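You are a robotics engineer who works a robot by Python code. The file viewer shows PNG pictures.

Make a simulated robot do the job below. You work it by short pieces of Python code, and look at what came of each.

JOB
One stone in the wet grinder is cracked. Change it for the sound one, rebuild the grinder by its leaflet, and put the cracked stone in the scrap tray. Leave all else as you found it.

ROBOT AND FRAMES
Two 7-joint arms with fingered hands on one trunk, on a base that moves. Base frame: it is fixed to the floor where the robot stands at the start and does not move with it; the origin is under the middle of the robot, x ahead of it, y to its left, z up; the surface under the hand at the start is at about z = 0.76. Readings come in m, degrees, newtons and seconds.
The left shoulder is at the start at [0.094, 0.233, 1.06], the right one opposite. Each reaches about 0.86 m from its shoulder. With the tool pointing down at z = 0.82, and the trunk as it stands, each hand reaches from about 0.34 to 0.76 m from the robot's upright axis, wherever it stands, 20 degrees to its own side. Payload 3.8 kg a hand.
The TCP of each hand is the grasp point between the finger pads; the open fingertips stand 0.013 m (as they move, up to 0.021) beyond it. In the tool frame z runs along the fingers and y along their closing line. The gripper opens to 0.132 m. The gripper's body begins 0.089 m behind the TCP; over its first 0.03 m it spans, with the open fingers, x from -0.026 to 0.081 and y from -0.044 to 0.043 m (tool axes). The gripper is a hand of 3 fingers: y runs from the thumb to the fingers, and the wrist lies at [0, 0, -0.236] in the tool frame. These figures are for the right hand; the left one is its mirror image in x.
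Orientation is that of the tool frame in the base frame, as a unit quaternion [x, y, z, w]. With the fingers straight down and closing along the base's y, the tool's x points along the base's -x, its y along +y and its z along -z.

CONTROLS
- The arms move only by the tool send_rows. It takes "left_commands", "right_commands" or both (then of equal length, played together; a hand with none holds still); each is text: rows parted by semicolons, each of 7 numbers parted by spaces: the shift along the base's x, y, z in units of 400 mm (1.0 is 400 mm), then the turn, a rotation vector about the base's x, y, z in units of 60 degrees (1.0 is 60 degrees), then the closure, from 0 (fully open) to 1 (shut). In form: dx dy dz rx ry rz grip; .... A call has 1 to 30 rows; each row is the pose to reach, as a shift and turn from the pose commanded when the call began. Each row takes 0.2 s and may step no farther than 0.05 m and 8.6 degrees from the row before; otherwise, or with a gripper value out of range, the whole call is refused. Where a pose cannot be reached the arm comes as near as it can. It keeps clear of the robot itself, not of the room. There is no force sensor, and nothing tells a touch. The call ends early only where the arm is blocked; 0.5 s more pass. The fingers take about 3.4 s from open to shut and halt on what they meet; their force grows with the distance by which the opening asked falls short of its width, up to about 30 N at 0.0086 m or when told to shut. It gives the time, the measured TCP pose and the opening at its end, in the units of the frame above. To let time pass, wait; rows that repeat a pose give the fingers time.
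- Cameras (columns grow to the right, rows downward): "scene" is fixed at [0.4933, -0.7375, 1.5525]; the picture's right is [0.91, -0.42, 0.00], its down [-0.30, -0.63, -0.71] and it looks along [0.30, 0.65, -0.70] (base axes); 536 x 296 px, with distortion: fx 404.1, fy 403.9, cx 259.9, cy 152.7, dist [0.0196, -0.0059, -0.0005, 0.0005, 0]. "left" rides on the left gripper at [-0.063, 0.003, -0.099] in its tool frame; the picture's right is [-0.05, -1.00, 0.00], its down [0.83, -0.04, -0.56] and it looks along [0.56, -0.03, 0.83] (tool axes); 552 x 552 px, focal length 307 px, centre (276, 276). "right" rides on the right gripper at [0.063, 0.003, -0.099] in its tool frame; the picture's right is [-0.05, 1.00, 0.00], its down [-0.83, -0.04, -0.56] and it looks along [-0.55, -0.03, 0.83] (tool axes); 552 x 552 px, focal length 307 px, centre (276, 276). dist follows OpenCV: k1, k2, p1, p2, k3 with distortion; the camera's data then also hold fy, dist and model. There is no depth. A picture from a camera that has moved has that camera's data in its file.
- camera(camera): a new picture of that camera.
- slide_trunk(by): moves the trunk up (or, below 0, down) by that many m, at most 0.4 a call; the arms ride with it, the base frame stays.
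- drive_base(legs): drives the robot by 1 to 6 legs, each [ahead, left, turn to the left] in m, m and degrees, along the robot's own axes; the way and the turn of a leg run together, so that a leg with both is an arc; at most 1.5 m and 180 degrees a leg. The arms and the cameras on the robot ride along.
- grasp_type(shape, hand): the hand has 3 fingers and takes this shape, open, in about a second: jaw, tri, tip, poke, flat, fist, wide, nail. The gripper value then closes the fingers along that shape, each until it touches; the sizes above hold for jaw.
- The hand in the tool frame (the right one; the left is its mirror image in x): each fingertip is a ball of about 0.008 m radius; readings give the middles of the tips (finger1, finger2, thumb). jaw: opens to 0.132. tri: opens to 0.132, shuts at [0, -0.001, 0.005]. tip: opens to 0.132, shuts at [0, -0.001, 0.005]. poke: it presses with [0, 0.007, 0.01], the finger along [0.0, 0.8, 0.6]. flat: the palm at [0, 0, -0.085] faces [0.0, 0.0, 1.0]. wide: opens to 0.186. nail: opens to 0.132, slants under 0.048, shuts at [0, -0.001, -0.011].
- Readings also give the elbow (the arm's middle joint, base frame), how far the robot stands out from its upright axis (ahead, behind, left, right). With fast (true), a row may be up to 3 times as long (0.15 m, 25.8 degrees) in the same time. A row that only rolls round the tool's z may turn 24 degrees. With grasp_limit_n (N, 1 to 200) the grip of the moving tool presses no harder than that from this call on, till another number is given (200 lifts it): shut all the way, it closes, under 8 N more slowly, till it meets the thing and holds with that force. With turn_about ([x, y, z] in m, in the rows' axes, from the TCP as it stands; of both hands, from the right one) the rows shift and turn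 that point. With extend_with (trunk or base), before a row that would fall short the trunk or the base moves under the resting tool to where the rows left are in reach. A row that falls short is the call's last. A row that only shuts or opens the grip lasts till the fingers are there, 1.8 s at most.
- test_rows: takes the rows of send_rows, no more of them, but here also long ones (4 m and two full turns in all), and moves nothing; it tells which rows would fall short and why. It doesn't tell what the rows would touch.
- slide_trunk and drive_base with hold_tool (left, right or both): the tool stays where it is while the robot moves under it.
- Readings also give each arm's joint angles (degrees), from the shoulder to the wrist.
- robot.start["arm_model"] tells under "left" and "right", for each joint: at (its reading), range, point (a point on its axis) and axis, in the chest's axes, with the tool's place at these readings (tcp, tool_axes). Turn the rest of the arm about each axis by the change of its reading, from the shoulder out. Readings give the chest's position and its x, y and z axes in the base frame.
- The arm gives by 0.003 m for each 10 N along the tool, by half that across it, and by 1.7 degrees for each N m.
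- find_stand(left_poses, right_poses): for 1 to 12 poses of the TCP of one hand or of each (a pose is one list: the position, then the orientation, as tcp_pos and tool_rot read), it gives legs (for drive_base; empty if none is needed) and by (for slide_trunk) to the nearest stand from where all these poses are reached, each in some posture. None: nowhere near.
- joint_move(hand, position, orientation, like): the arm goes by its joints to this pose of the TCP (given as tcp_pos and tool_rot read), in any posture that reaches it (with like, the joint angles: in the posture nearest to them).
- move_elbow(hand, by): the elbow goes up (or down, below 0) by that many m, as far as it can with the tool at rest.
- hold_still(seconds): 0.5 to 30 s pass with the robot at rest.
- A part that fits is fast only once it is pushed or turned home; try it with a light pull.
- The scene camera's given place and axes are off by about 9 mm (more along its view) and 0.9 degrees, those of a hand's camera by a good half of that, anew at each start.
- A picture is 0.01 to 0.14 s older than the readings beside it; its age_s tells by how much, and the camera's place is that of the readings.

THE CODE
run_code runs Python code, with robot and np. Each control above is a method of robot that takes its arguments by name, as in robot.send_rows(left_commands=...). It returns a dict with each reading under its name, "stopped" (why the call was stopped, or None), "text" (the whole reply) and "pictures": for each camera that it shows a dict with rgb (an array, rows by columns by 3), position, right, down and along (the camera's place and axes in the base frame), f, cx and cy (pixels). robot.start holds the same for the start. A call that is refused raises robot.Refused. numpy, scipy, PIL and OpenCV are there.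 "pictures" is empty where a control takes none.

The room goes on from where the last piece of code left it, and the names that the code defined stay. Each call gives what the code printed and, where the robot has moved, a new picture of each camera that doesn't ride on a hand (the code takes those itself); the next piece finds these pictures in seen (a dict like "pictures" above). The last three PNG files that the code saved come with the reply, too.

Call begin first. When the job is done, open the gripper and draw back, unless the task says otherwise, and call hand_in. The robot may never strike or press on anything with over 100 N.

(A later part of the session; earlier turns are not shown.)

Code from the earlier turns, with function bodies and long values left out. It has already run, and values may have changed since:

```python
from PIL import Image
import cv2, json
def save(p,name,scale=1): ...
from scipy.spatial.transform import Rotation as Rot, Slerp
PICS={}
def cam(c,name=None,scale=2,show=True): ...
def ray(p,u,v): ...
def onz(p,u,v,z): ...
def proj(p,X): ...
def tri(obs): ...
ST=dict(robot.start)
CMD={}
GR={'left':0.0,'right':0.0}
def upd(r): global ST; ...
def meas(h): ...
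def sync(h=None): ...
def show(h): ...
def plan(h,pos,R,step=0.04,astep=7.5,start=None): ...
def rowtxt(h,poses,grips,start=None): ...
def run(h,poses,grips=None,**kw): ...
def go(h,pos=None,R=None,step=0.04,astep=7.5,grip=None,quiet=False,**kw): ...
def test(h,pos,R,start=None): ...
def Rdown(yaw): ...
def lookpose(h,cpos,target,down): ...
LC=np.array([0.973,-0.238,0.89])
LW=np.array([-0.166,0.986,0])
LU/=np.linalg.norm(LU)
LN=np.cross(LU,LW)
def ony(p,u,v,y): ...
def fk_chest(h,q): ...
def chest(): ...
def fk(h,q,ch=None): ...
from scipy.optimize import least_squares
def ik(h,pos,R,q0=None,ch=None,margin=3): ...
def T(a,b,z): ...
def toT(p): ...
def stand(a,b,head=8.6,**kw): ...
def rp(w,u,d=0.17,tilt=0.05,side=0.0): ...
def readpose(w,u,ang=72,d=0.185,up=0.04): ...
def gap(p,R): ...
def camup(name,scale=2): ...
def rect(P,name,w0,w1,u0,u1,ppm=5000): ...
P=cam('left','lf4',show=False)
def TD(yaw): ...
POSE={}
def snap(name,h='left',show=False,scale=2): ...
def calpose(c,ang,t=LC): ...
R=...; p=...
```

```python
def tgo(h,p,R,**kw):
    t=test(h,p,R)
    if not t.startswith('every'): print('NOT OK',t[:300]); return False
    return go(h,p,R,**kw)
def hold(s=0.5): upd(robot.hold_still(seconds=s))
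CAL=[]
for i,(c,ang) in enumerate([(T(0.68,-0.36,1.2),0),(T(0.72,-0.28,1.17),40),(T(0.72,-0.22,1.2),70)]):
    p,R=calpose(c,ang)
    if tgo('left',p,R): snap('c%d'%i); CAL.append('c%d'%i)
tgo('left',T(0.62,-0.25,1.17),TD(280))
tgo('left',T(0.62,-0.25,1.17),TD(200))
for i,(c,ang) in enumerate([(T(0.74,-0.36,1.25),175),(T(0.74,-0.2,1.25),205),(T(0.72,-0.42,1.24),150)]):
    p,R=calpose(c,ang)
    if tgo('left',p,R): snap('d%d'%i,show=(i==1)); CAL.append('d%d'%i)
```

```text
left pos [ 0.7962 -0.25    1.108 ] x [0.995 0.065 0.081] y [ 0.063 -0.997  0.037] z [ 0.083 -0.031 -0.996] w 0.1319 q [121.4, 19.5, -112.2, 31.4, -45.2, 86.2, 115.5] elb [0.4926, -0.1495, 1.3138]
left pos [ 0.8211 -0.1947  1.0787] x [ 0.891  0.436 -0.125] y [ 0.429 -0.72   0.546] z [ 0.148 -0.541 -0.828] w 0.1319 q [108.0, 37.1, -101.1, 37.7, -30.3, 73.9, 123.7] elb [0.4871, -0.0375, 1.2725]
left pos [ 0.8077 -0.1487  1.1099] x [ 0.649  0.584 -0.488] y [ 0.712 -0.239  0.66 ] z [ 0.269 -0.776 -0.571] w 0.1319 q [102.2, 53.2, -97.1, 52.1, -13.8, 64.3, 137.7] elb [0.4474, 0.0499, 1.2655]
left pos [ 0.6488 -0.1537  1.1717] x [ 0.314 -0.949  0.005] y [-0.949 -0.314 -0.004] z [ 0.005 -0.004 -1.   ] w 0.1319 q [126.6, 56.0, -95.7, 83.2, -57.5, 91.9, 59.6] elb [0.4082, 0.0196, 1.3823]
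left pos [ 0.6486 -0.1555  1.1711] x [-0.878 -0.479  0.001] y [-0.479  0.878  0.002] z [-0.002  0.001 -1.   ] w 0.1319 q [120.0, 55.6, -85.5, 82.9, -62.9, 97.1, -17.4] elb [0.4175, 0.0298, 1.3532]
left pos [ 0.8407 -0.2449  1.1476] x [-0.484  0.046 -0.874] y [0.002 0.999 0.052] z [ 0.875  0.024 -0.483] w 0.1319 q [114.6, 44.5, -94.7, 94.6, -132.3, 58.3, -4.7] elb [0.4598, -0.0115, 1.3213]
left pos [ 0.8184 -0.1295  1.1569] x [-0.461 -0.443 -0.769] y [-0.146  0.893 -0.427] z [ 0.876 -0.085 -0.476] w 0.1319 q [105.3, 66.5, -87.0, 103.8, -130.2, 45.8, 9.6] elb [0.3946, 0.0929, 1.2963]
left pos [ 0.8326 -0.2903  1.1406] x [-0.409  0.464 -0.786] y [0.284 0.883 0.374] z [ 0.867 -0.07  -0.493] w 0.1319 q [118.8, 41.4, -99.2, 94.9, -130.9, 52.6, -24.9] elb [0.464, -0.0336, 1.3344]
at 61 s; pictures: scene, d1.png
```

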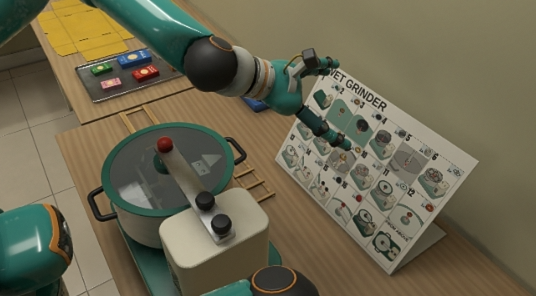

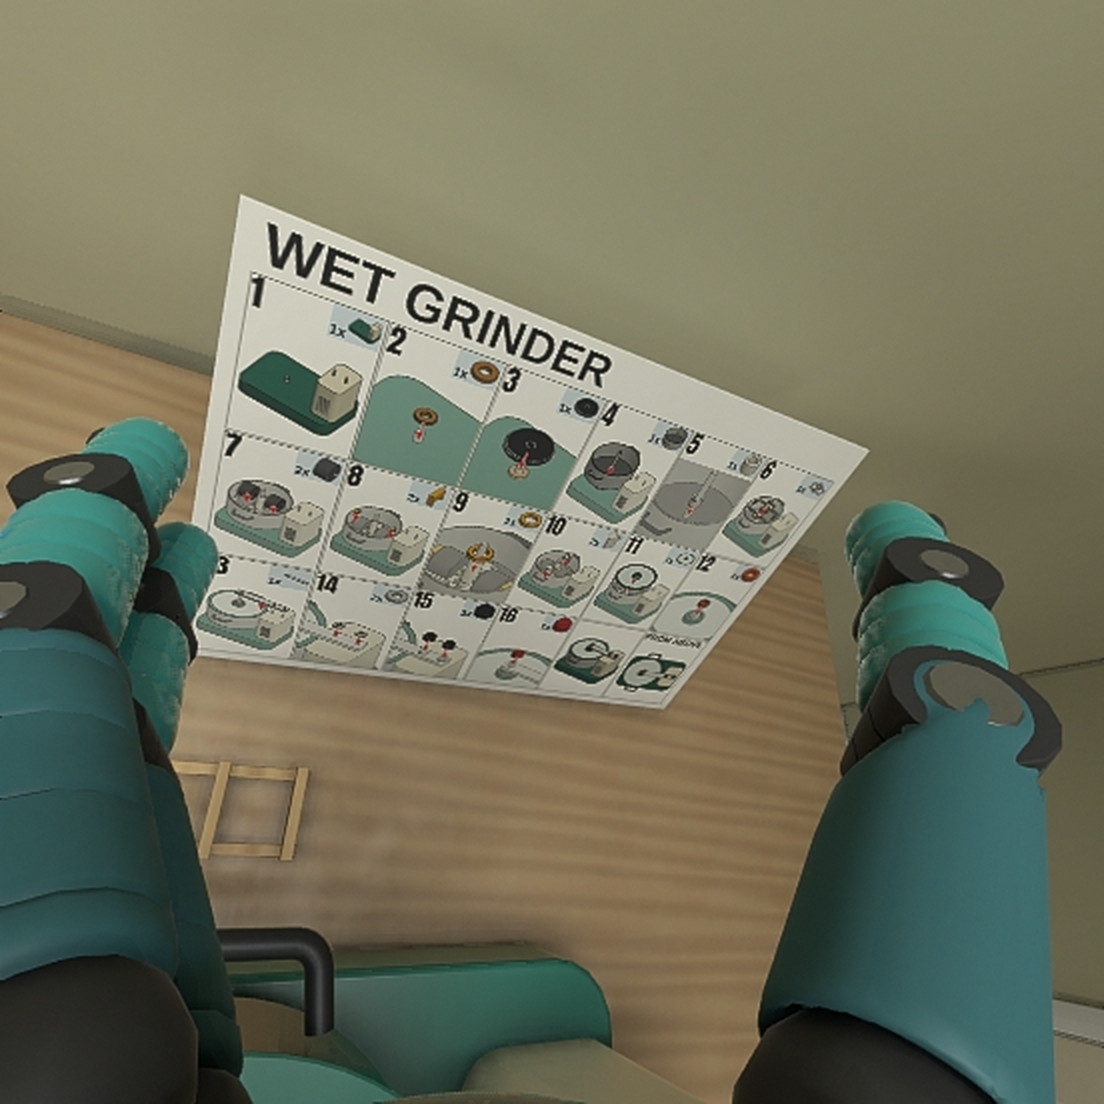

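```python
import time
PPM=2000; W0,W1,U0,U1=-0.24,0.24,-0.18,0.18
def plane_pt(x,y): return LC+(W1-np.asarray(x)[...,None]/PPM)*LW+(U1-np.asarray(y)[...,None]/PPM)*LU
def projN(P,X):
    d=X-P['position']; z=d@P['along']; x=(d@P['right'])/z; y=(d@P['down'])/z
    if 'dist' in P:
        k1,k2,p1,p2,k3=P['dist']; r2=x*x+y*y; s=1+k1*r2+k2*r2*r2
        x,y=x*s+2*p1*x*y+p2*(r2+2*x*x), y*s+p1*(r2+2*y*y)+2*p2*x*y
    return np.stack([P['cx']+P['f']*x,P['cy']+P.get('fy',P['f'])*y],-1)
FM=np.full((552,552),255,np.uint8)
cv2.fillPoly(FM,[np.array([(0,205),(100,200),(115,260),(100,380),(130,552),(0,552)]),np.array([(415,245),(480,245),(552,340),(552,552),(360,552),(410,370)])],0)
def rectg(P,mask=FM):
    xs,ys=np.meshgrid(np.arange(int((W1-W0)*PPM)),np.arange(int((U1-U0)*PPM)))
    m=projN(P,plane_pt(xs,ys)).astype(np.float32)
    g=cv2.cvtColor(np.asarray(P['rgb']),cv2.COLOR_RGB2GRAY)
    return cv2.remap(g,m[...,0],m[...,1],cv2.INTER_CUBIC),cv2.remap(mask,m[...,0],m[...,1],cv2.INTER_NEAREST)
names=['lf1','lf2','lf3','lf4','s1','s2','s3']+CAL
RG={n:rectg(PICS[n]) for n in names}
ref='c0'; print(RG[ref][1].mean())
gref=cv2.GaussianBlur(RG[ref][0],(0,0),1.0)
mk=cv2.erode(RG[ref][1],np.ones((41,41),np.uint8)); mk[:90]=0; mk[-90:]=0; mk[:,:90]=0; mk[:,-90:]=0
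FP=cv2.goodFeaturesToTrack(gref,90,0.03,40,mask=mk,blockSize=15)[:,0].astype(int)
def matchall(P,g,m,thr=0.8):
    g=cv2.GaussianBlur(g,(0,0),1.5); out={}
    for j,(x,y) in enumerate(FP):
        t=gref[y-22:y+23,x-22:x+23]; s=g[y-62:y+63,x-62:x+63]
        c=cv2.matchTemplate(s,t,cv2.TM_CCOEFF_NORMED); _,mx,_,(a,b)=cv2.minMaxLoc(c)
        if mx<thr or not(0<a<80 and 0<b<80): continue
        da=(c[b,a-1]-c[b,a+1])/(2*(c[b,a-1]-2*c[b,a]+c[b,a+1])); db=(c[b-1,a]-c[b+1,a])/(2*(c[b-1,a]-2*c[b,a]+c[b+1,a]))
        X,Y=x+a+da-40,y+b+db-40
        if m[int(Y)-22:int(Y)+23,int(X)-22:int(X)+23].min()==0: continue
        out[j]=projN(P,plane_pt(X,Y))
    return out
OBS={n:matchall(PICS[n],*RG[n]) for n in names}
print(len(FP),{n:len(o) for n,o in OBS.items()})
Image.fromarray(gref).save('ref.png')
```

```text
218.39761284722223
90 {'lf1': 48, 'lf2': 40, 'lf3': 40, 'lf4': 36, 's1': 65, 's2': 87, 's3': 10, 'c0': 88, 'c1': 77, 'c2': 86, 'd0': 88, 'd1': 84, 'd2': 85}
at 61 s; pictures: ref.png
```

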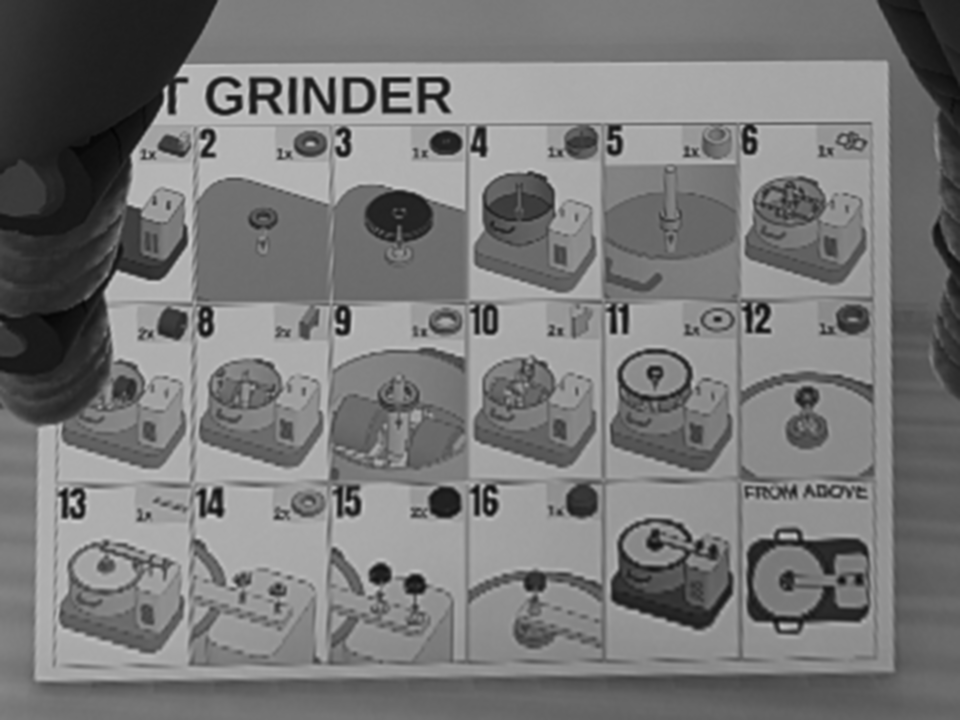

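```python
def corr(P,x):
    M=np.array([P['right'],P['down'],P['along']]).T
    U,_,Vt=np.linalg.svd(M); M=U@Vt
    Q=dict(P); Q['position']=P['position']+M@x[:3]; M2=M@Rot.from_rotvec(x[3:6]).as_matrix()
    Q['right'],Q['down'],Q['along']=M2.T; return Q
use=[n for n in names if len(OBS[n])>=8]
def model(x,free_f):
    he=x[:6]; pl=x[6:9]; f=x[9]; c=x[10:12]; nz=x[12:].reshape(-1,6)
    def cam_(n):
        Q=corr(corr(PICS[n],nz[use.index(n)]),he)
        if free_f: Q['f']=Q['f']+f
        Q['cx']=Q['cx']+c[0]; Q['cy']=Q['cy']+c[1]
        return Q
    Q=cam_(ref); nrm=LN+pl[1]*LW+pl[2]*LU; o0=LC+pl[0]*LN
    X=np.zeros((len(FP),3))
    for j,uv in OBS[ref].items():
        o,d=ray(Q,*uv); X[j]=o+d*((o0-o)@nrm)/(d@nrm)
    res=[]
    for n in use:
        js=[j for j in OBS[n] if j in OBS[ref]]
        res.append(((projN(cam_(n),X[js])-np.array([OBS[n][j] for j in js]))/0.3).ravel())
    res+= [(nz[:,:3]/0.0005).ravel(),(nz[:,3:]/np.radians(0.1)).ravel(),[f/3],(c+0.5)/0.3,he[:3]/0.005,he[3:]/0.01]
    return np.concatenate(res),X
for ff in (False,True):
    s=least_squares(lambda x:model(x,ff)[0],np.zeros(12+6*len(use)),loss='soft_l1',x_scale='jac')
    x=s.x; cov=np.linalg.inv(s.jac.T@s.jac)
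    print('t mm',x[:3]*1000,'rot deg',np.degrees(x[3:6]),'plane',x[6:9],'f',x[9],x[10:12],'sd',np.sqrt(np.diag(cov))[:6]*[1000,1000,1000,57,57,57],'med',np.median(abs(s.fun))*0.3)
    nz=x[12:].reshape(-1,6); print(np.c_[nz[:,:3]*1000,np.degrees(nz[:,3:])].round(2))
    if not ff: HE={'left':x[:6].copy()}; CC=x[10:12].copy(); XL=model(x,ff)[1]
```

```text
t mm [ 4.2644 -1.0134 -4.9036] rot deg [-0.4725 -0.0644  0.0763] plane [ 0.0083 -0.0056  0.0112] f -3.5441746848062905e-19 [-0.5071 -0.3734] sd [0.2561 0.296  1.0758 0.0448 0.0434 0.0929] med 0.03801960873539656
[[-0.5  -0.28 -0.25 -0.06  0.01  0.  ]
 [ 0.02  0.44 -0.87 -0.01 -0.1  -0.02]
 [-0.35 -0.03  0.67  0.03  0.02 -0.02]
 [ 0.25  0.14 -0.55 -0.01  0.03 -0.02]
 [-0.42 -0.12  0.03  0.01 -0.16  0.  ]
 [ 0.06 -0.07 -0.04  0.04 -0.    0.01]
 [ 0.05 -0.01  0.11 -0.02 -0.01 -0.02]
 [-0.01 -0.49  0.8  -0.01 -0.03  0.  ]
 [-0.24  0.21  0.37  0.   -0.05  0.01]
 [ 0.15  1.04 -0.88 -0.07  0.03 -0.01]
 [ 0.34 -0.05  0.09 -0.05  0.01  0.06]
 [ 0.01 -0.16 -0.41  0.09  0.08 -0.09]
 [ 0.85 -0.09  0.88  0.06  0.09  0.08]]
t mm [ 4.2695 -1.0011 -5.122 ] rot deg [-0.474  -0.062   0.0773] plane [ 0.0084 -0.0057  0.0111] f 0.22550962120999185 [-0.4984 -0.3693] sd [0.2566 0.2971 1.197  0.0448 0.0436 0.0928] med 0.03801483263697492
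[[-0.51 -0.32 -0.21 -0.06  0.01  0.  ]
 [-0.01  0.4  -0.83 -0.01 -0.1  -0.02]
 [-0.34 -0.01  0.71  0.03  0.02 -0.02]
 [ 0.24  0.17 -0.5  -0.01  0.03 -0.02]
 [-0.43 -0.13  0.03  0.   -0.16  0.  ]
 [ 0.06 -0.07 -0.06  0.04 -0.    0.01]
 [ 0.07 -0.02  0.12 -0.02 -0.   -0.03]
 [-0.01 -0.51  0.77 -0.01 -0.03  0.  ]
 [-0.24  0.19  0.36  0.01 -0.05  0.01]
 [ 0.15  1.01 -0.9  -0.07  0.03 -0.01]
 [ 0.34 -0.05  0.07 -0.05  0.01  0.06]
 [ 0.02 -0.14 -0.43  0.09  0.08 -0.09]
 [ 0.85 -0.08  0.86  0.06  0.09  0.08]]
at 61 s; pictures: none, as the robot has not moved
```

```python
RAW={n:PICS[n] for n in PICS}
def fix(P,h):
    if h not in HE: return P
    Q=corr(P,HE[h]); Q['cx']=P['cx']-0.5; Q['cy']=P['cy']-0.45; return Q
for n in list(PICS):
    if n in names or n in ('l1','l2','l3','left'): PICS[n]=fix(RAW[n],'left')
def snap(name,h='left',show=False,scale=2):
    P=robot.camera(camera=h)['pictures'][h]; RAW[name]=P; P=fix(P,h); PICS[name]=P
    if h!='scene': POSE[name]=(h,)+meas(h)
    if show: save(P,name+'.png',scale)
    return P
def crop(name,c,half=60,sc=8,curves=(),out=None,grid=True,gamma=1.0,ret=False):
    P=PICS[name]
    if len(c)==3: c=proj(P,c)
    x0,y0=int(round(c[0]-half)),int(round(c[1]-half))
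    im=Image.fromarray(np.asarray(P['rgb'])).crop((x0,y0,x0+2*half,y0+2*half)).resize((2*half*sc,2*half*sc),Image.BICUBIC)
    a=np.array(im)
    if gamma!=1: a=(255*(a/255.)**gamma).astype(np.uint8)
    a=np.ascontiguousarray(a)
    tp=lambda uv:(np.asarray(uv)-[x0,y0]+0.5)*sc-0.5
    cols=[(255,255,0),(0,255,255),(255,0,255),(0,255,0),(255,128,0)]
    for i,cv in enumerate(curves):
        uv=tp(projN(P,np.atleast_2d(cv)))
        for q in uv: cv2.circle(a,(int(round(q[0])),int(round(q[1]))),1 if len(uv)>1 else 3,cols[i%5],-1)
    if grid:
        st=10 if half<=70 else 20
        for u in range((x0//st+1)*st,x0+2*half,st):
            X=int(tp([u,0])[0]); cv2.line(a,(X,0),(X,8),(255,255,255),1); cv2.putText(a,str(u),(X-14,20),0,0.4,(255,255,0),1)
        for v in range((y0//st+1)*st,y0+2*half,st):
            Y=int(tp([0,v])[1]); cv2.line(a,(0,Y),(8,Y),(255,255,255),1); cv2.putText(a,str(v),(10,Y+4),0,0.4,(255,255,0),1)
    if ret: return a
    Image.fromarray(a).save((out or name+'_c')+'.png')
def circ(c,r,n=48,z=None):
    t=np.linspace(0,2*np.pi,n,endpoint=False); c=np.array(c,float)
    if z is not None: c=np.array([c[0],c[1],z])
    return c+r*np.c_[np.cos(t),np.sin(t),0*t]
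def tri2(obs):  # pixel coordinates as seen in the 2x pictures
    X,e=tri([(PICS[n],u/2-0.25,v/2-0.25) for n,u,v in obs]); return toT(X),e
print('red',tri2([('s1',289,435),('s2',618,511),('l3',464,661)]))
print('k1',tri2([('s3',543,555),('l3',426,848)]),'k2',tri2([('s3',537,661),('l3',417,888)]))
print('rivet',tri2([('s1',240,261),('s2',616,291),('l3',389,527)]))
print('rack',tri2([('s1',551,60),('l3',555,272),('l1',697,268),('left',748,311)]))
go('left',T(0.62,-0.25,1.17),TD(200),quiet=True)
go('left',T(0.56,-0.2,1.14),TD(270),quiet=True)
```

```text
red (array([ 0.5336, -0.2259,  1.0243]), [[-1.3, -0.6], [-0.1, -0.3], [1.1, 0.1]])
k1 (array([ 0.533 , -0.4005,  1.0343]), [[0.0, 0.0], [-0.0, -0.0]]) k2 (array([ 0.5327, -0.4597,  1.0323]), [[0.1, 0.0], [-0.1, -0.0]])
rivet (array([ 0.4692, -0.2136,  0.9249]), [[-1.1, -0.1], [0.2, -0.8], [1.1, 0.1]])
rack (array([ 0.5463, -0.06  ,  0.7724]), [[-0.7, -1.0], [0.3, 0.2], [0.0, -0.2], [0.2, -0.5]])
at 66 s; pictures: scene
```

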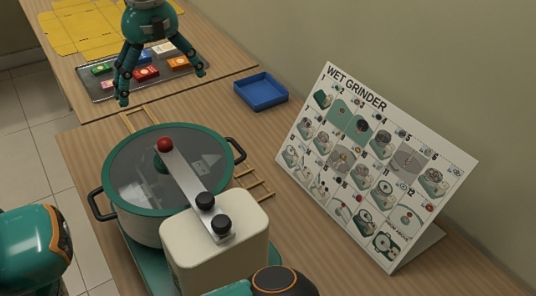

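```python
def TT(yaw,tilt):  # tool down, x toward yaw (table frame), then fingers tilted toward +x by tilt
    return TD(yaw)*Rot.from_euler('y',tilt,degrees=True)
R=TT(270,35); print(R.as_matrix())
tgo('left',T(0.535,-0.19,1.10),R); tgo('left',T(0.535,-0.19,1.035),R); snap('v1')
crop('v1',T(0.5336,-0.226,1.005),70,7)
R=TT(300,30)
tgo('left',T(0.535,-0.19,1.10),R); tgo('left',T(0.50,-0.37,1.10),R); tgo('left',T(0.50,-0.385,1.07),R); snap('v2',show=True)
crop('v2',T(0.533,-0.42,1.015),70,7)
```

```text
[[ 0.1225 -0.9888  0.0858]
 [-0.8099 -0.1495 -0.5671]
 [ 0.5736 -0.     -0.8192]]
left pos [ 0.5548 -0.1089  1.1015] x [ 0.125 -0.809  0.574] y [-0.988 -0.152  0.002] z [ 0.085 -0.568 -0.819] w 0.1319 q [114.1, 91.3, -99.5, 112.3, -40.3, 62.8, 30.7] elb [0.2667, 0.152, 1.3202]
left pos [ 0.5552 -0.1094  1.0351] x [ 0.121 -0.81   0.573] y [-0.989 -0.145  0.004] z [ 0.08  -0.568 -0.819] w 0.1319 q [106.5, 89.8, -101.5, 114.7, -43.9, 54.6, 27.3] elb [0.2798, 0.1579, 1.3021]
left pos [ 0.5565 -0.1073  1.1011] x [ 0.539 -0.678  0.5  ] y [-0.781 -0.624 -0.005] z [ 0.315 -0.388 -0.866] w 0.1319 q [124.0, 95.9, -104.5, 126.4, -61.9, 53.6, 77.2] elb [0.2408, 0.1573, 1.3274]
left pos [ 0.548  -0.2905  1.1018] x [ 0.541 -0.677  0.5  ] y [-0.783 -0.623  0.004] z [ 0.308 -0.393 -0.866] w 0.1319 q [133.3, 66.9, -102.9, 131.5, -74.8, 42.0, 118.1] elb [0.3588, 0.0628, 1.3952]
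left pos [ 0.5494 -0.3063  1.0719] x [ 0.54  -0.678  0.499] y [-0.784 -0.621  0.003] z [ 0.308 -0.393 -0.866] w 0.1319 q [131.3, 62.1, -105.2, 132.0, -83.2, 38.3, 125.7] elb [0.3799, 0.0452, 1.3895]
at 72 s; pictures: scene, v1_c.png, v2.png, v2_c.png
```

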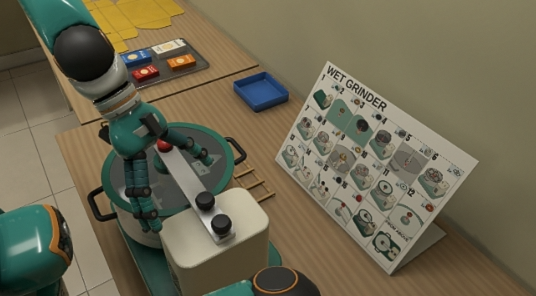

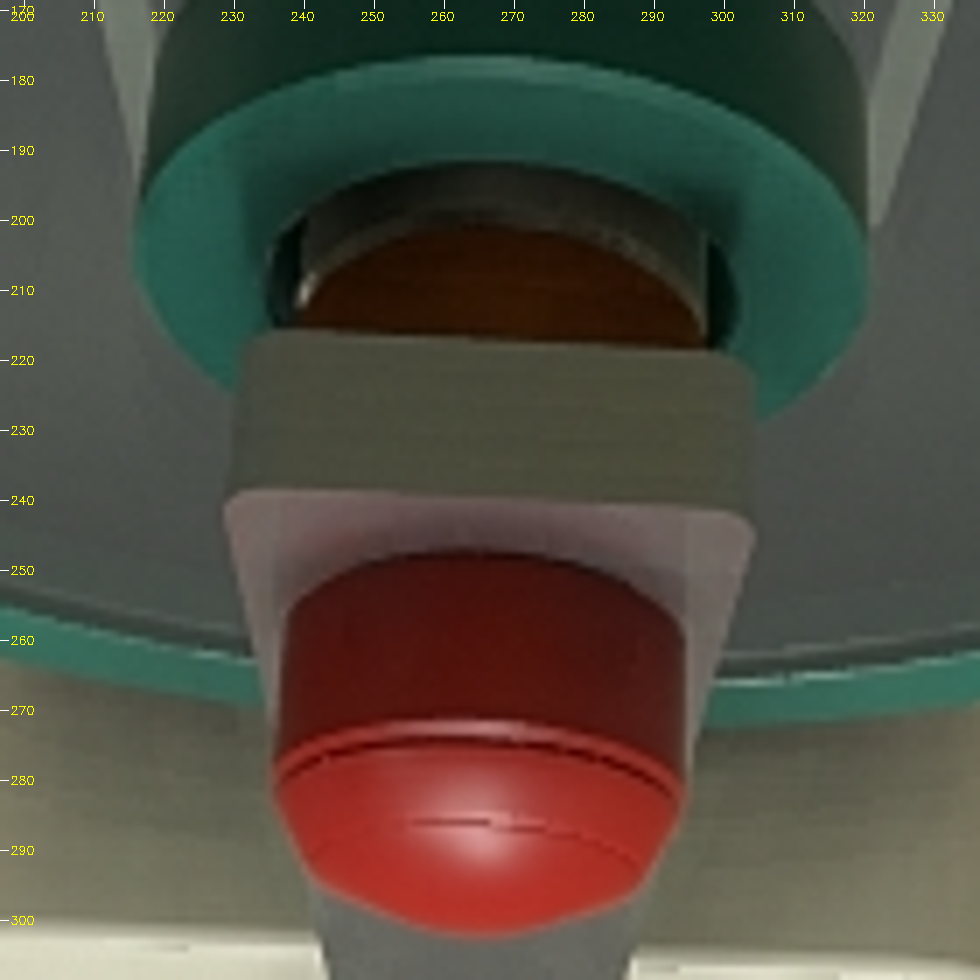

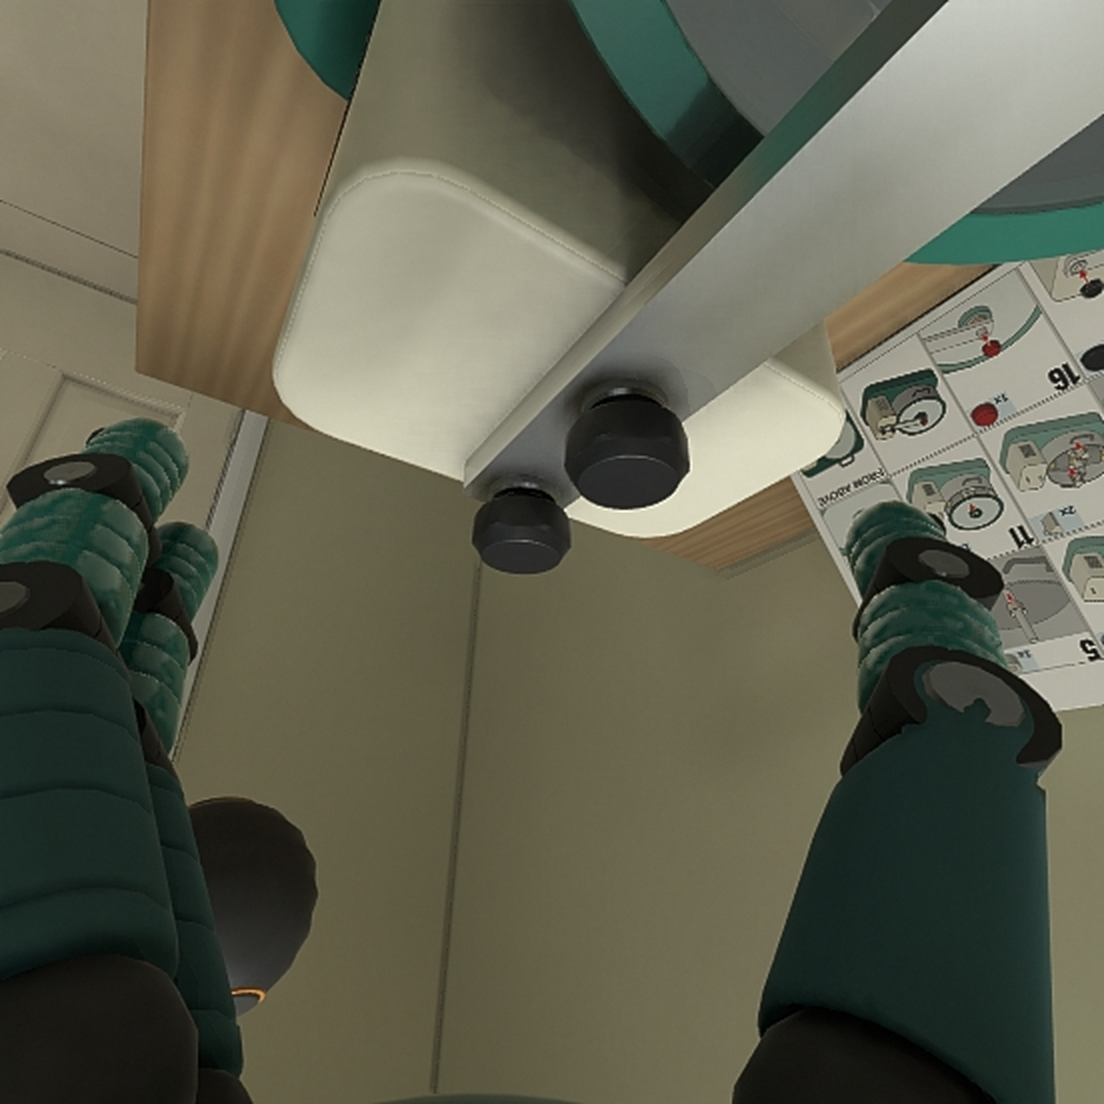

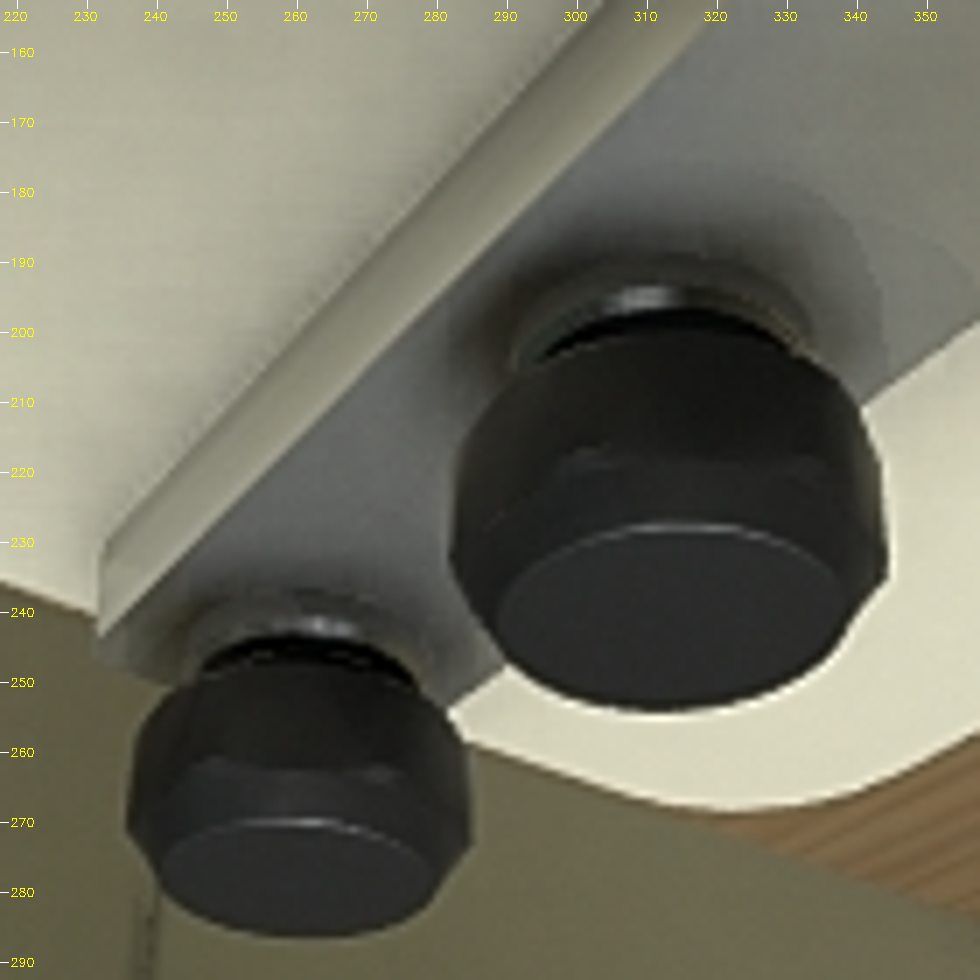

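```python
def fitcirc(obs,x0,fixr=None,fixz=None):
    # obs: list of (name,[(u,v),...]); x0 in table frame a,b,z,r
    def f(x):
        z=x[2] if fixz is None else fixz; r=x[3] if fixr is None else fixr
        c=T(x[0],x[1],z); out=[]
        for n,pts in obs:
            uv=projN(PICS[n],circ(c,r,720))
            for q in pts:
                X=onz(PICS[n],q[0],q[1],z); sg=np.sign(np.linalg.norm((X-c)[:2])-r)
                out.append(sg*np.linalg.norm(uv-np.array(q),axis=1).min())
        return np.r_[out,(x-x0)*1]
    x0=np.array(x0,float); s=least_squares(f,x0,diff_step=None,x_scale=1e-3,jac=lambda x:np.array([(f(x+e*2e-4)-f(x-e*2e-4))/4e-4 for e in np.eye(4)]).T)
    return s.x,np.round(s.fun[:-4],1)
def near_z(n,u,v,a,b,r):
    o,d=ray(PICS[n],u,v); c=T(a,b,0); h=np.linalg.norm((c-o)[:2]); return o[2]+d[2]*(h-r)/np.linalg.norm(d[:2])
def width(n,u0,u1,v,a,b):
    o,d0=ray(PICS[n],u0,v); _,d1=ray(PICS[n],u1,v); c=T(a,b,0)
    off=lambda d: np.cross(np.r_[d[:2]/np.linalg.norm(d[:2]),0],np.r_[(c-o)[:2],0])[2]
    return off(d0),off(d1)
print('cap',width('v1',236,295,281,0.5336,-0.226),[near_z('v1',265,v,0.5336,-0.226,0.015) for v in (247.3,272)],near_z('v1',265,302,0.5336,-0.226,-0.003))
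print('spacer',width('v1',240,297,213,0.5336,-0.226),near_z('v1',268,201,0.5336,-0.226,0.0155))
print('hub',width('v1',216,321,204,0.5336,-0.226),near_z('v1',267,178,0.5336,-0.226,0.029),width('v1',234.5,302,210,0.5336,-0.226))
print('bar',tri([(PICS['v1'],228.5,240),(PICS['s2'],331.5,228.5)]))
print('k1',width('v2',282,344.3,232,0.533,-0.4005),'washer',width('v2',290.5,333.5,203,0.533,-0.4005),'top',width('v2',288.7,338.5,241,0.533,-0.4005))
print([near_z('v2',312,v,0.533,-0.4005,r) for v,r in ((189.5,0.0125),(195,0.0125),(198,0.016),(218,0.017),(227.7,0.0135),(254,-0.0135))])
print('k2',width('v2',235.7,285,270,0.533,-0.46),near_z('v2',261,269.7,0.533,-0.46,0.0135),near_z('v2',261,286.5,0.533,-0.46,-0.0135))
print(toT(tri([(PICS['v2'],313.6,241),(PICS['s3'],271.3,277.3)])[0]),toT(tri([(PICS['v2'],260.6,278.2),(PICS['s3'],268.3,330.3)])[0]))
crop('s3',T(0.533,-0.43,1.02),60,8)
```

```text
cap (np.float64(0.014812720226973374), np.float64(-0.015068059352215963)) [np.float64(1.0170194544018374), np.float64(1.029670058425929)] 1.0389521327074007
spacer (np.float64(0.01577382694275144), np.float64(-0.015702461305881724)) 0.9912668723577754
hub (np.float64(0.02901873883495333), np.float64(-0.028856382270231552)) 0.9878565054160628 (np.float64(0.018885452718337102), np.float64(-0.018446794330062848))
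bar (array([ 0.5408, -0.1263,  1.0167]), [[-0.1, -0.1], [-0.0, 0.1]])
k1 (np.float64(0.013906637453257667), np.float64(-0.0192851078516705)) washer (np.float64(0.009429109515697087), np.float64(-0.014742957127308484)) top (np.float64(0.010214446851064707), np.float64(-0.01598301166109678))
[np.float64(1.0143142535568885), np.float64(1.018021348948282), np.float64(1.022933385996993), np.float64(1.0360736522257994), np.float64(1.0393322124077642), np.float64(1.0387868700920746)]
k2 (np.float64(0.013077533374086986), np.float64(-0.02090766575921668)) 1.0375776659684952 1.0375905502484222
[ 0.533  -0.3958  1.041 ] [ 0.5326 -0.4505  1.0415]
at 72 s; pictures: s3_c.png
```

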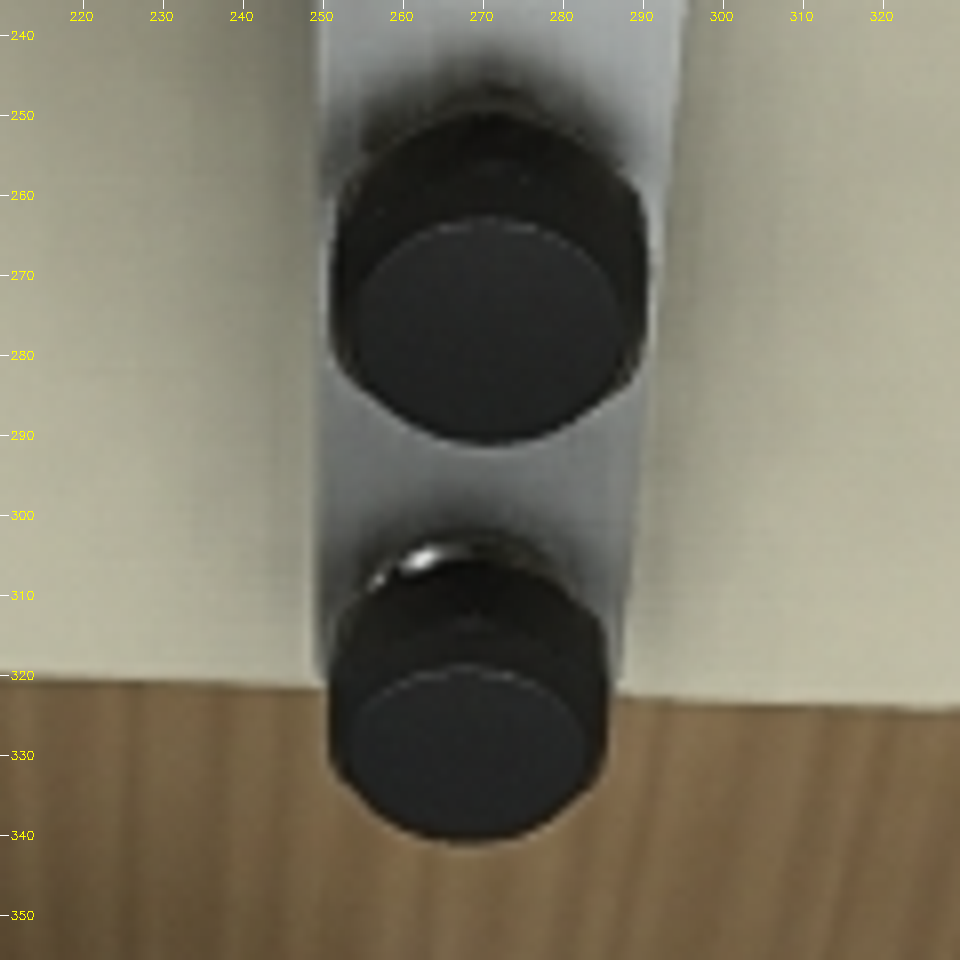

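```python
go('left',T(0.50,-0.37,1.13),TT(300,30),quiet=True)
go('left',T(0.56,-0.10,1.13),TD(270))
def grip(h,g,n=1,**kw):
    ok=run(h,[CMD[h]]*n,[g]*n,**kw); return ST[h+'_gripper_width'],np.array(ST[h+'_fingertips'])
TAB={}
ims=[]
for sh in ['jaw','tri','tip','nail']:
    upd(robot.grasp_type(shape=sh,hand='left')); GR['left']=0; TAB[sh]=[]
    for g in [0,0.3,0.5,0.6,0.7,0.8,0.9,1.0]:
        w,ft=grip('left',g,2); TAB[sh].append((g,w,ft)); print(sh,g,w,ft.ravel())
        if g==0.8: P=snap('g_'+sh); ims.append(P['rgb'])
    grip('left',0,2)
Image.fromarray(np.vstack([np.hstack(ims[:2]),np.hstack(ims[2:])])).save('shapes.png')
```

```text
left pos [ 0.5675 -0.0165  1.1304] x [ 0.147 -0.989 -0.002] y [-0.989 -0.147  0.001] z [-0.002  0.001 -1.   ] w 0.1319 q [126.0, 82.1, -102.6, 103.5, -62.3, 89.2, 41.3] elb [0.3037, 0.1222, 1.3585]
jaw 0 0.1319 [-0.0126  0.0741  0.0044  0.0117  0.0738  0.0055  0.0005 -0.0745  0.0039]
jaw 0.3 0.0901 [-0.012   0.0538  0.0055  0.0118  0.0545  0.0056 -0.0002 -0.0541  0.0043]
jaw 0.5 0.0652 [-0.0118  0.041   0.0051  0.0123  0.0404  0.0048  0.0003 -0.0426  0.0045]
jaw 0.6 0.0521 [-0.0123  0.0342  0.0048  0.0122  0.0343  0.0055  0.0003 -0.0352  0.0044]
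jaw 0.7 0.0382 [-0.0121  0.027   0.0051  0.0114  0.0271  0.0056 -0.0001 -0.0286  0.0036]
jaw 0.8 0.0256 [-0.0117  0.0195  0.006   0.0123  0.0198  0.0052  0.     -0.0188  0.0035]
jaw 0.9 0.0124 [-0.0123  0.0152  0.005   0.0127  0.0152  0.0048  0.0006 -0.0153  0.0041]
jaw 1.0 0.0 [-0.0122  0.0007  0.0039  0.0114  0.0015  0.0035  0.0002 -0.0014  0.0016]
tri 0 0.1311 [-0.0111  0.0734  0.0064  0.0122  0.0737  0.0059  0.0001 -0.0752  0.0043]
tri 0.3 0.091 [-0.012   0.0527  0.006   0.0124  0.0531  0.0059  0.0004 -0.0553  0.0043]
tri 0.5 0.064 [-0.0117  0.0393  0.0048  0.0118  0.04    0.0051 -0.0003 -0.0406  0.0047]
tri 0.6 0.0525 [-0.0122  0.0336  0.0043  0.0118  0.034   0.0048  0.0003 -0.0347  0.0039]
tri 0.7 0.0376 [-0.0122  0.0268  0.0052  0.012   0.0274  0.0042 -0.0002 -0.0275  0.0036]
tri 0.8 0.0254 [-0.0116  0.0181  0.0041  0.0123  0.0184  0.0031  0.0001 -0.0175  0.0018]
tri 0.9 0.0133 [-0.0118  0.0148  0.0059  0.0125  0.0142  0.005   0.0005 -0.015   0.0044]
tri 1.0 0.0002 [-0.0125  0.0025  0.0024  0.0119  0.0024  0.0029  0.0006  0.0017  0.0005]
tip 0 0.132 [-0.0122  0.0739  0.0053  0.0128  0.0739  0.0051  0.0004 -0.0752  0.0051]
tip 0.3 0.0898 [-0.0123  0.0535  0.0047  0.0123  0.0532  0.0051 -0.0006 -0.0555  0.0046]
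tip 0.5 0.0645 [-0.0116  0.0395  0.0049  0.0116  0.04    0.0048 -0.0002 -0.0425  0.0037]
tip 0.6 0.0524 [-0.012   0.035   0.0059  0.0123  0.0332  0.0061  0.0001 -0.0345  0.004 ]
tip 0.7 0.0357 [-0.0121  0.0238  0.0037  0.012   0.0237  0.0045  0.     -0.0225  0.0027]
tip 0.8 0.0262 [-0.0119  0.0209  0.0046  0.0117  0.0207  0.0051  0.0003 -0.0216  0.0038]
tip 0.9 0.0137 [-0.0115  0.0141  0.0034  0.0122  0.014   0.0043 -0.0001 -0.0126  0.0035]
tip 1.0 0.0 [-0.0121  0.0016  0.0029  0.0116  0.0006  0.0032 -0.0004  0.0018  0.0009]
nail 0 0.1317 [-0.0122  0.0743  0.0052  0.0119  0.0737  0.005  -0.0001 -0.0756  0.0036]
nail 0.3 0.0897 [-0.0128  0.0535  0.0043  0.0119  0.054   0.0045  0.0006 -0.0549  0.0029]
nail 0.5 0.0662 [-0.0116  0.041   0.0031  0.0116  0.041   0.0018  0.0005 -0.0417 -0.0002]
nail 0.6 0.0526 [-0.0116  0.0328 -0.0074  0.0117  0.0337 -0.0079  0.0002 -0.0344 -0.0075]
nail 0.7 0.0402 [-0.012   0.0283 -0.0107  0.0123  0.0284 -0.0117 -0.0001 -0.0289 -0.0123]
nail 0.8 0.0249 [-0.012   0.0202 -0.0108  0.0118  0.0192 -0.0108  0.0007 -0.0208 -0.0132]
nail 0.9 0.0127 [-0.0121  0.0137 -0.0109  0.0117  0.0132 -0.0115 -0.0001 -0.0166 -0.0119]
nail 1.0 0.0 [-0.0126  0.0003 -0.0131  0.0118  0.0011 -0.0128 -0.0006 -0.0008 -0.0163]
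at 122 s; pictures: scene, shapes.png
```

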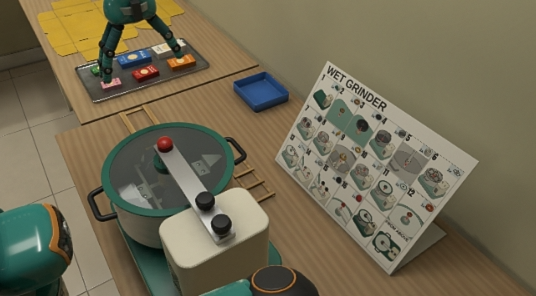

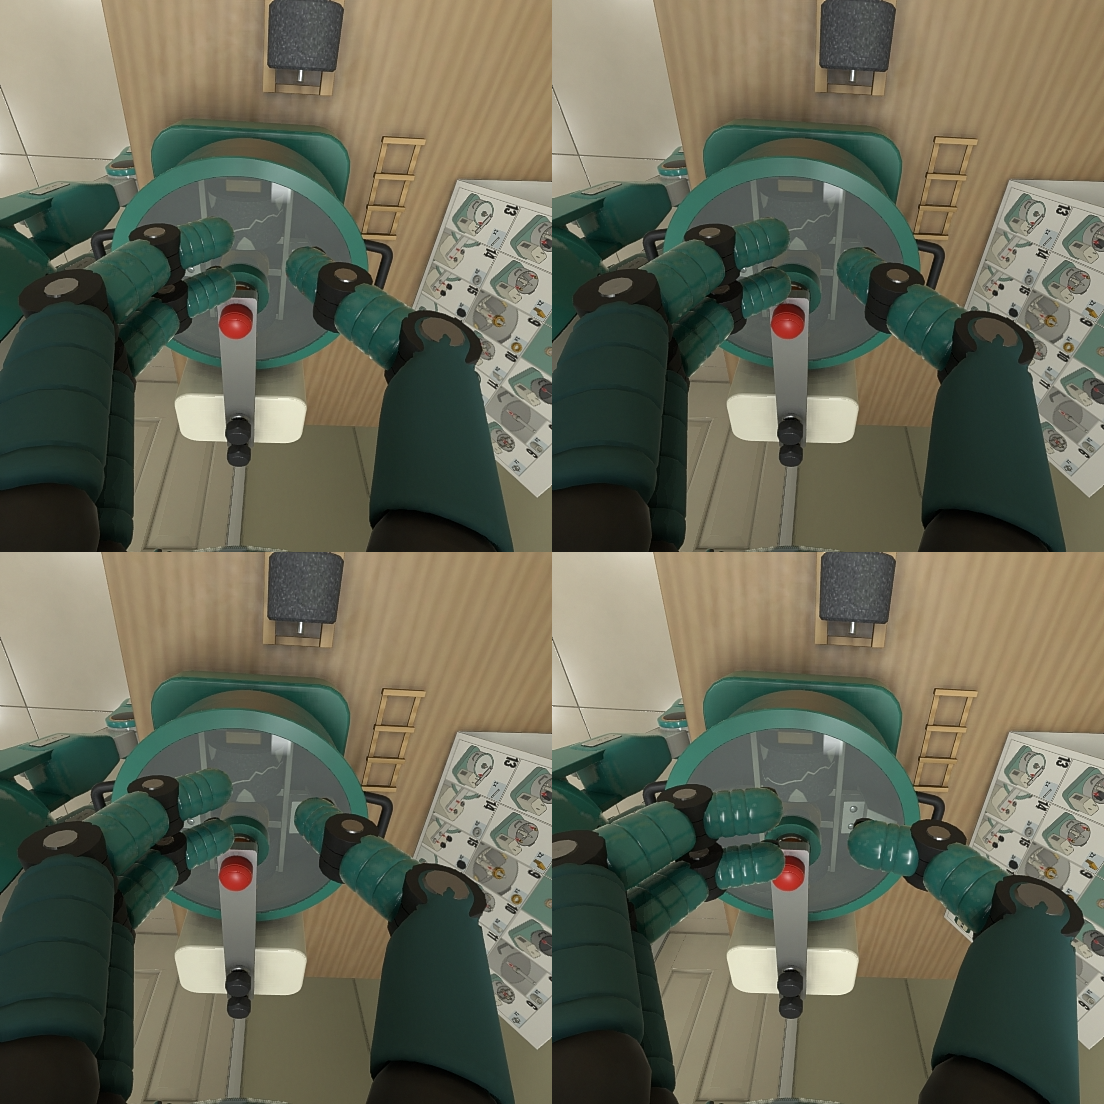

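```python
upd(robot.grasp_type(shape='jaw',hand='left')); GR['left']=0
def G(w): return float(np.clip(1-w/0.130,0,1))
def rebase(h,al=0.6):
    p,R=meas(h); p0,R0=CMD[h]
    CMD[h]=(p0+al*(p-p0),Rot.from_rotvec(al*(R*R0.inv()).as_rotvec())*R0)
def st(h):
    p,R=meas(h); M=R.as_matrix(); x=toT(M[:,0]); z=toT(M[:,2])
    print(h,'T',toT(p),'yaw %.1f'%(np.degrees(np.arctan2(x[1],x[0]))%360),'z',np.round(z,3),'w',ST[h+'_gripper_width'],'q',ST[h+'_joint angles'],'t',ST['time'])
def fine(h,pos,R,n=2,step=0.04,quiet=False):
    ok=go(h,pos,R,step=step,quiet=True)
    for i in range(n):
        if not ok: break
        rebase(h)
        if np.linalg.norm(CMD[h][0]-pos)<0.0003 and np.degrees((CMD[h][1]*R.inv()).magnitude())<0.1: break
        ok=go(h,pos,R,quiet=True)
    if not quiet: st(h)
    return ok
def mv(h,da=0,db=0,dz=0,step=0.005,quiet=False,**kw):
    ok=go(h,CMD[h][0]+T(da,db,dz),None,step=step,quiet=True,**kw)
    if not quiet: st(h)
    return ok
def tips(h):
    p,R=meas(h); return p+R.apply(np.array(ST[h+'_fingertips']))
CEN=np.array([0.5336,-0.226]); K1=np.array([0.533,-0.3958]); K2=np.array([0.5326,-0.4505])
def over(c,z,R,off=(0,0.001,0)): return T(c[0],c[1],z)-R.apply(off)
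R0=TD(270)
grip('left',G(0.055))
fine('left',over(CEN,1.09,R0),R0)
fine('left',over(CEN,1.05,R0),R0,step=0.01)
snap('a1'); cc=T(*CEN,1.0297)
crop('a1',cc,100,5,[circ(cc,0.015),circ(cc,0.015,z=1.017)]+list(tips('left')))
```

```text
left T [ 0.5344 -0.225   1.0908] yaw 270.0 z [-0.001  0.002 -1.   ] w 0.0561 q [126.0, 68.3, -101.2, 112.4, -61.3, 78.7, 61.6] t 126.8
left T [ 0.5344 -0.2256  1.0501] yaw 270.0 z [-0.001  0.002 -1.   ] w 0.0561 q [122.0, 67.0, -103.4, 114.6, -65.6, 73.6, 63.3] t 129.3
at 129 s; pictures: scene, a1_c.png
```

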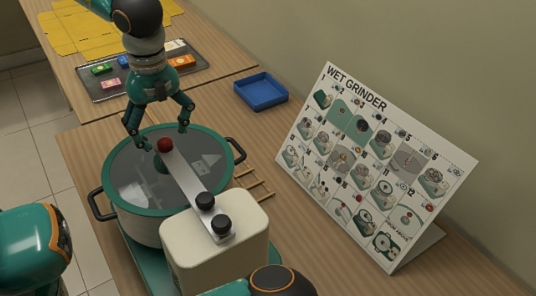

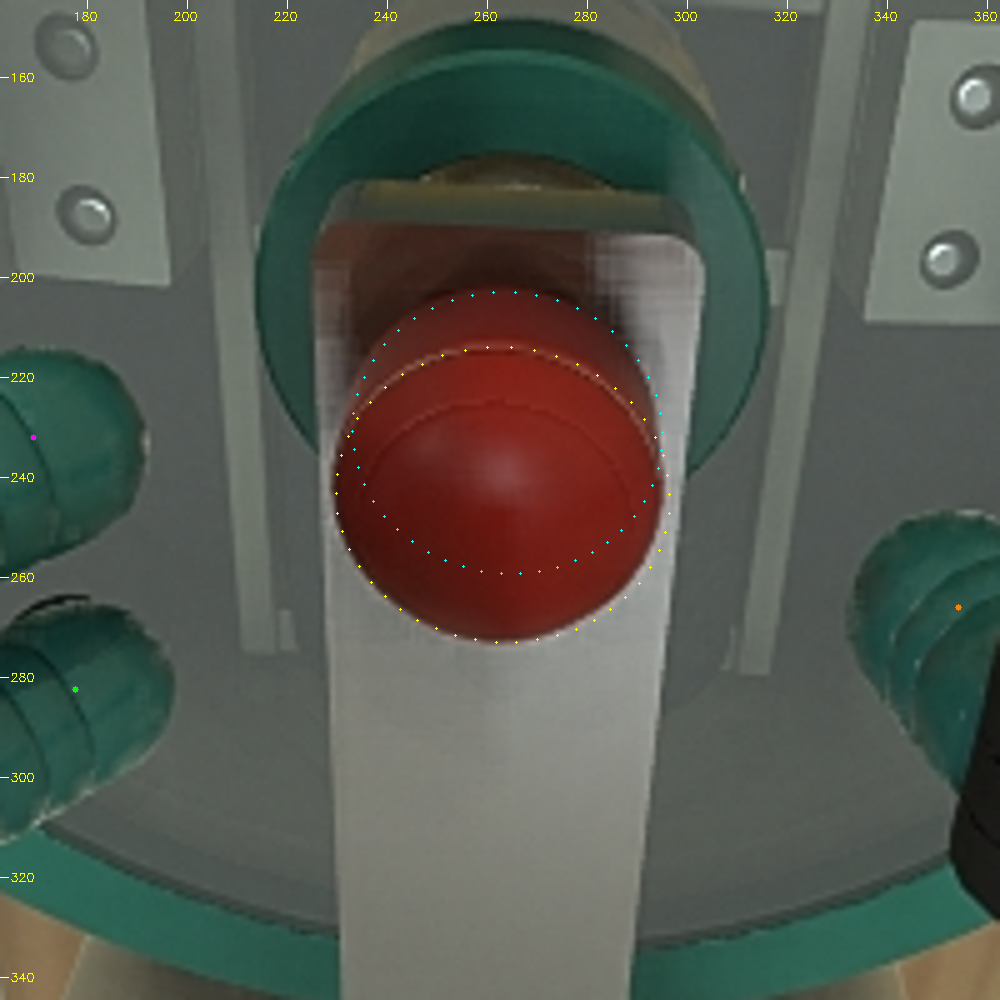

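```python
fine('left',over(CEN,1.0305,R0),R0,step=0.005)
print(grip('left',G(0.036)))
print(grip('left',1.0,3,grasp_limit_n=10)); st('left')
GP={}; GP['cap']=(CMD['left'],meas('left'))
snap('a2'); 
mv('left',dz=0.005,step=0.0015); print(ST['left_fingertips'])
snap('a3')
def pair(a,b,out='pair'): Image.fromarray(np.hstack([a,b])).save(out+'.png')
pair(crop('a2',(264,255),75,5,[circ(cc,0.015),circ(cc,0.015,z=1.017)],ret=True),crop('a3',(264,255),75,5,[circ(cc,0.015),circ(cc,0.015,z=1.017)],ret=True))
```

```text
left T [ 0.5344 -0.2257  1.031 ] yaw 270.0 z [-0.    -0.006 -1.   ] w 0.0561 q [119.9, 66.6, -104.0, 115.8, -67.9, 71.2, 64.4] t 131.7
(0.0345, array([[-0.0111,  0.0256,  0.0056],
       [ 0.0123,  0.0262,  0.0055],
       [-0.0001, -0.0259,  0.0042]]))
(0.0218, array([[-0.0125,  0.0183,  0.0053],
       [ 0.0123,  0.0191,  0.0054],
       [ 0.0002, -0.0204,  0.0041]]))
left T [ 0.5344 -0.2257  1.0308] yaw 270.0 z [-0.    -0.006 -1.   ] w 0.0218 q [119.9, 66.6, -104.0, 115.7, -67.9, 71.2, 64.4] t 134.4
left T [ 0.5333 -0.2271  1.0351] yaw 269.8 z [ 0.001 -0.007 -1.   ] w 0.0219 q [120.3, 66.8, -103.7, 115.5, -67.3, 71.7, 64.2] t 135.7
[[-0.0112, 0.0191, 0.0047], [0.0117, 0.0172, 0.005], [0.0002, -0.0204, 0.0041]]
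at 136 s; pictures: scene, pair.png
```

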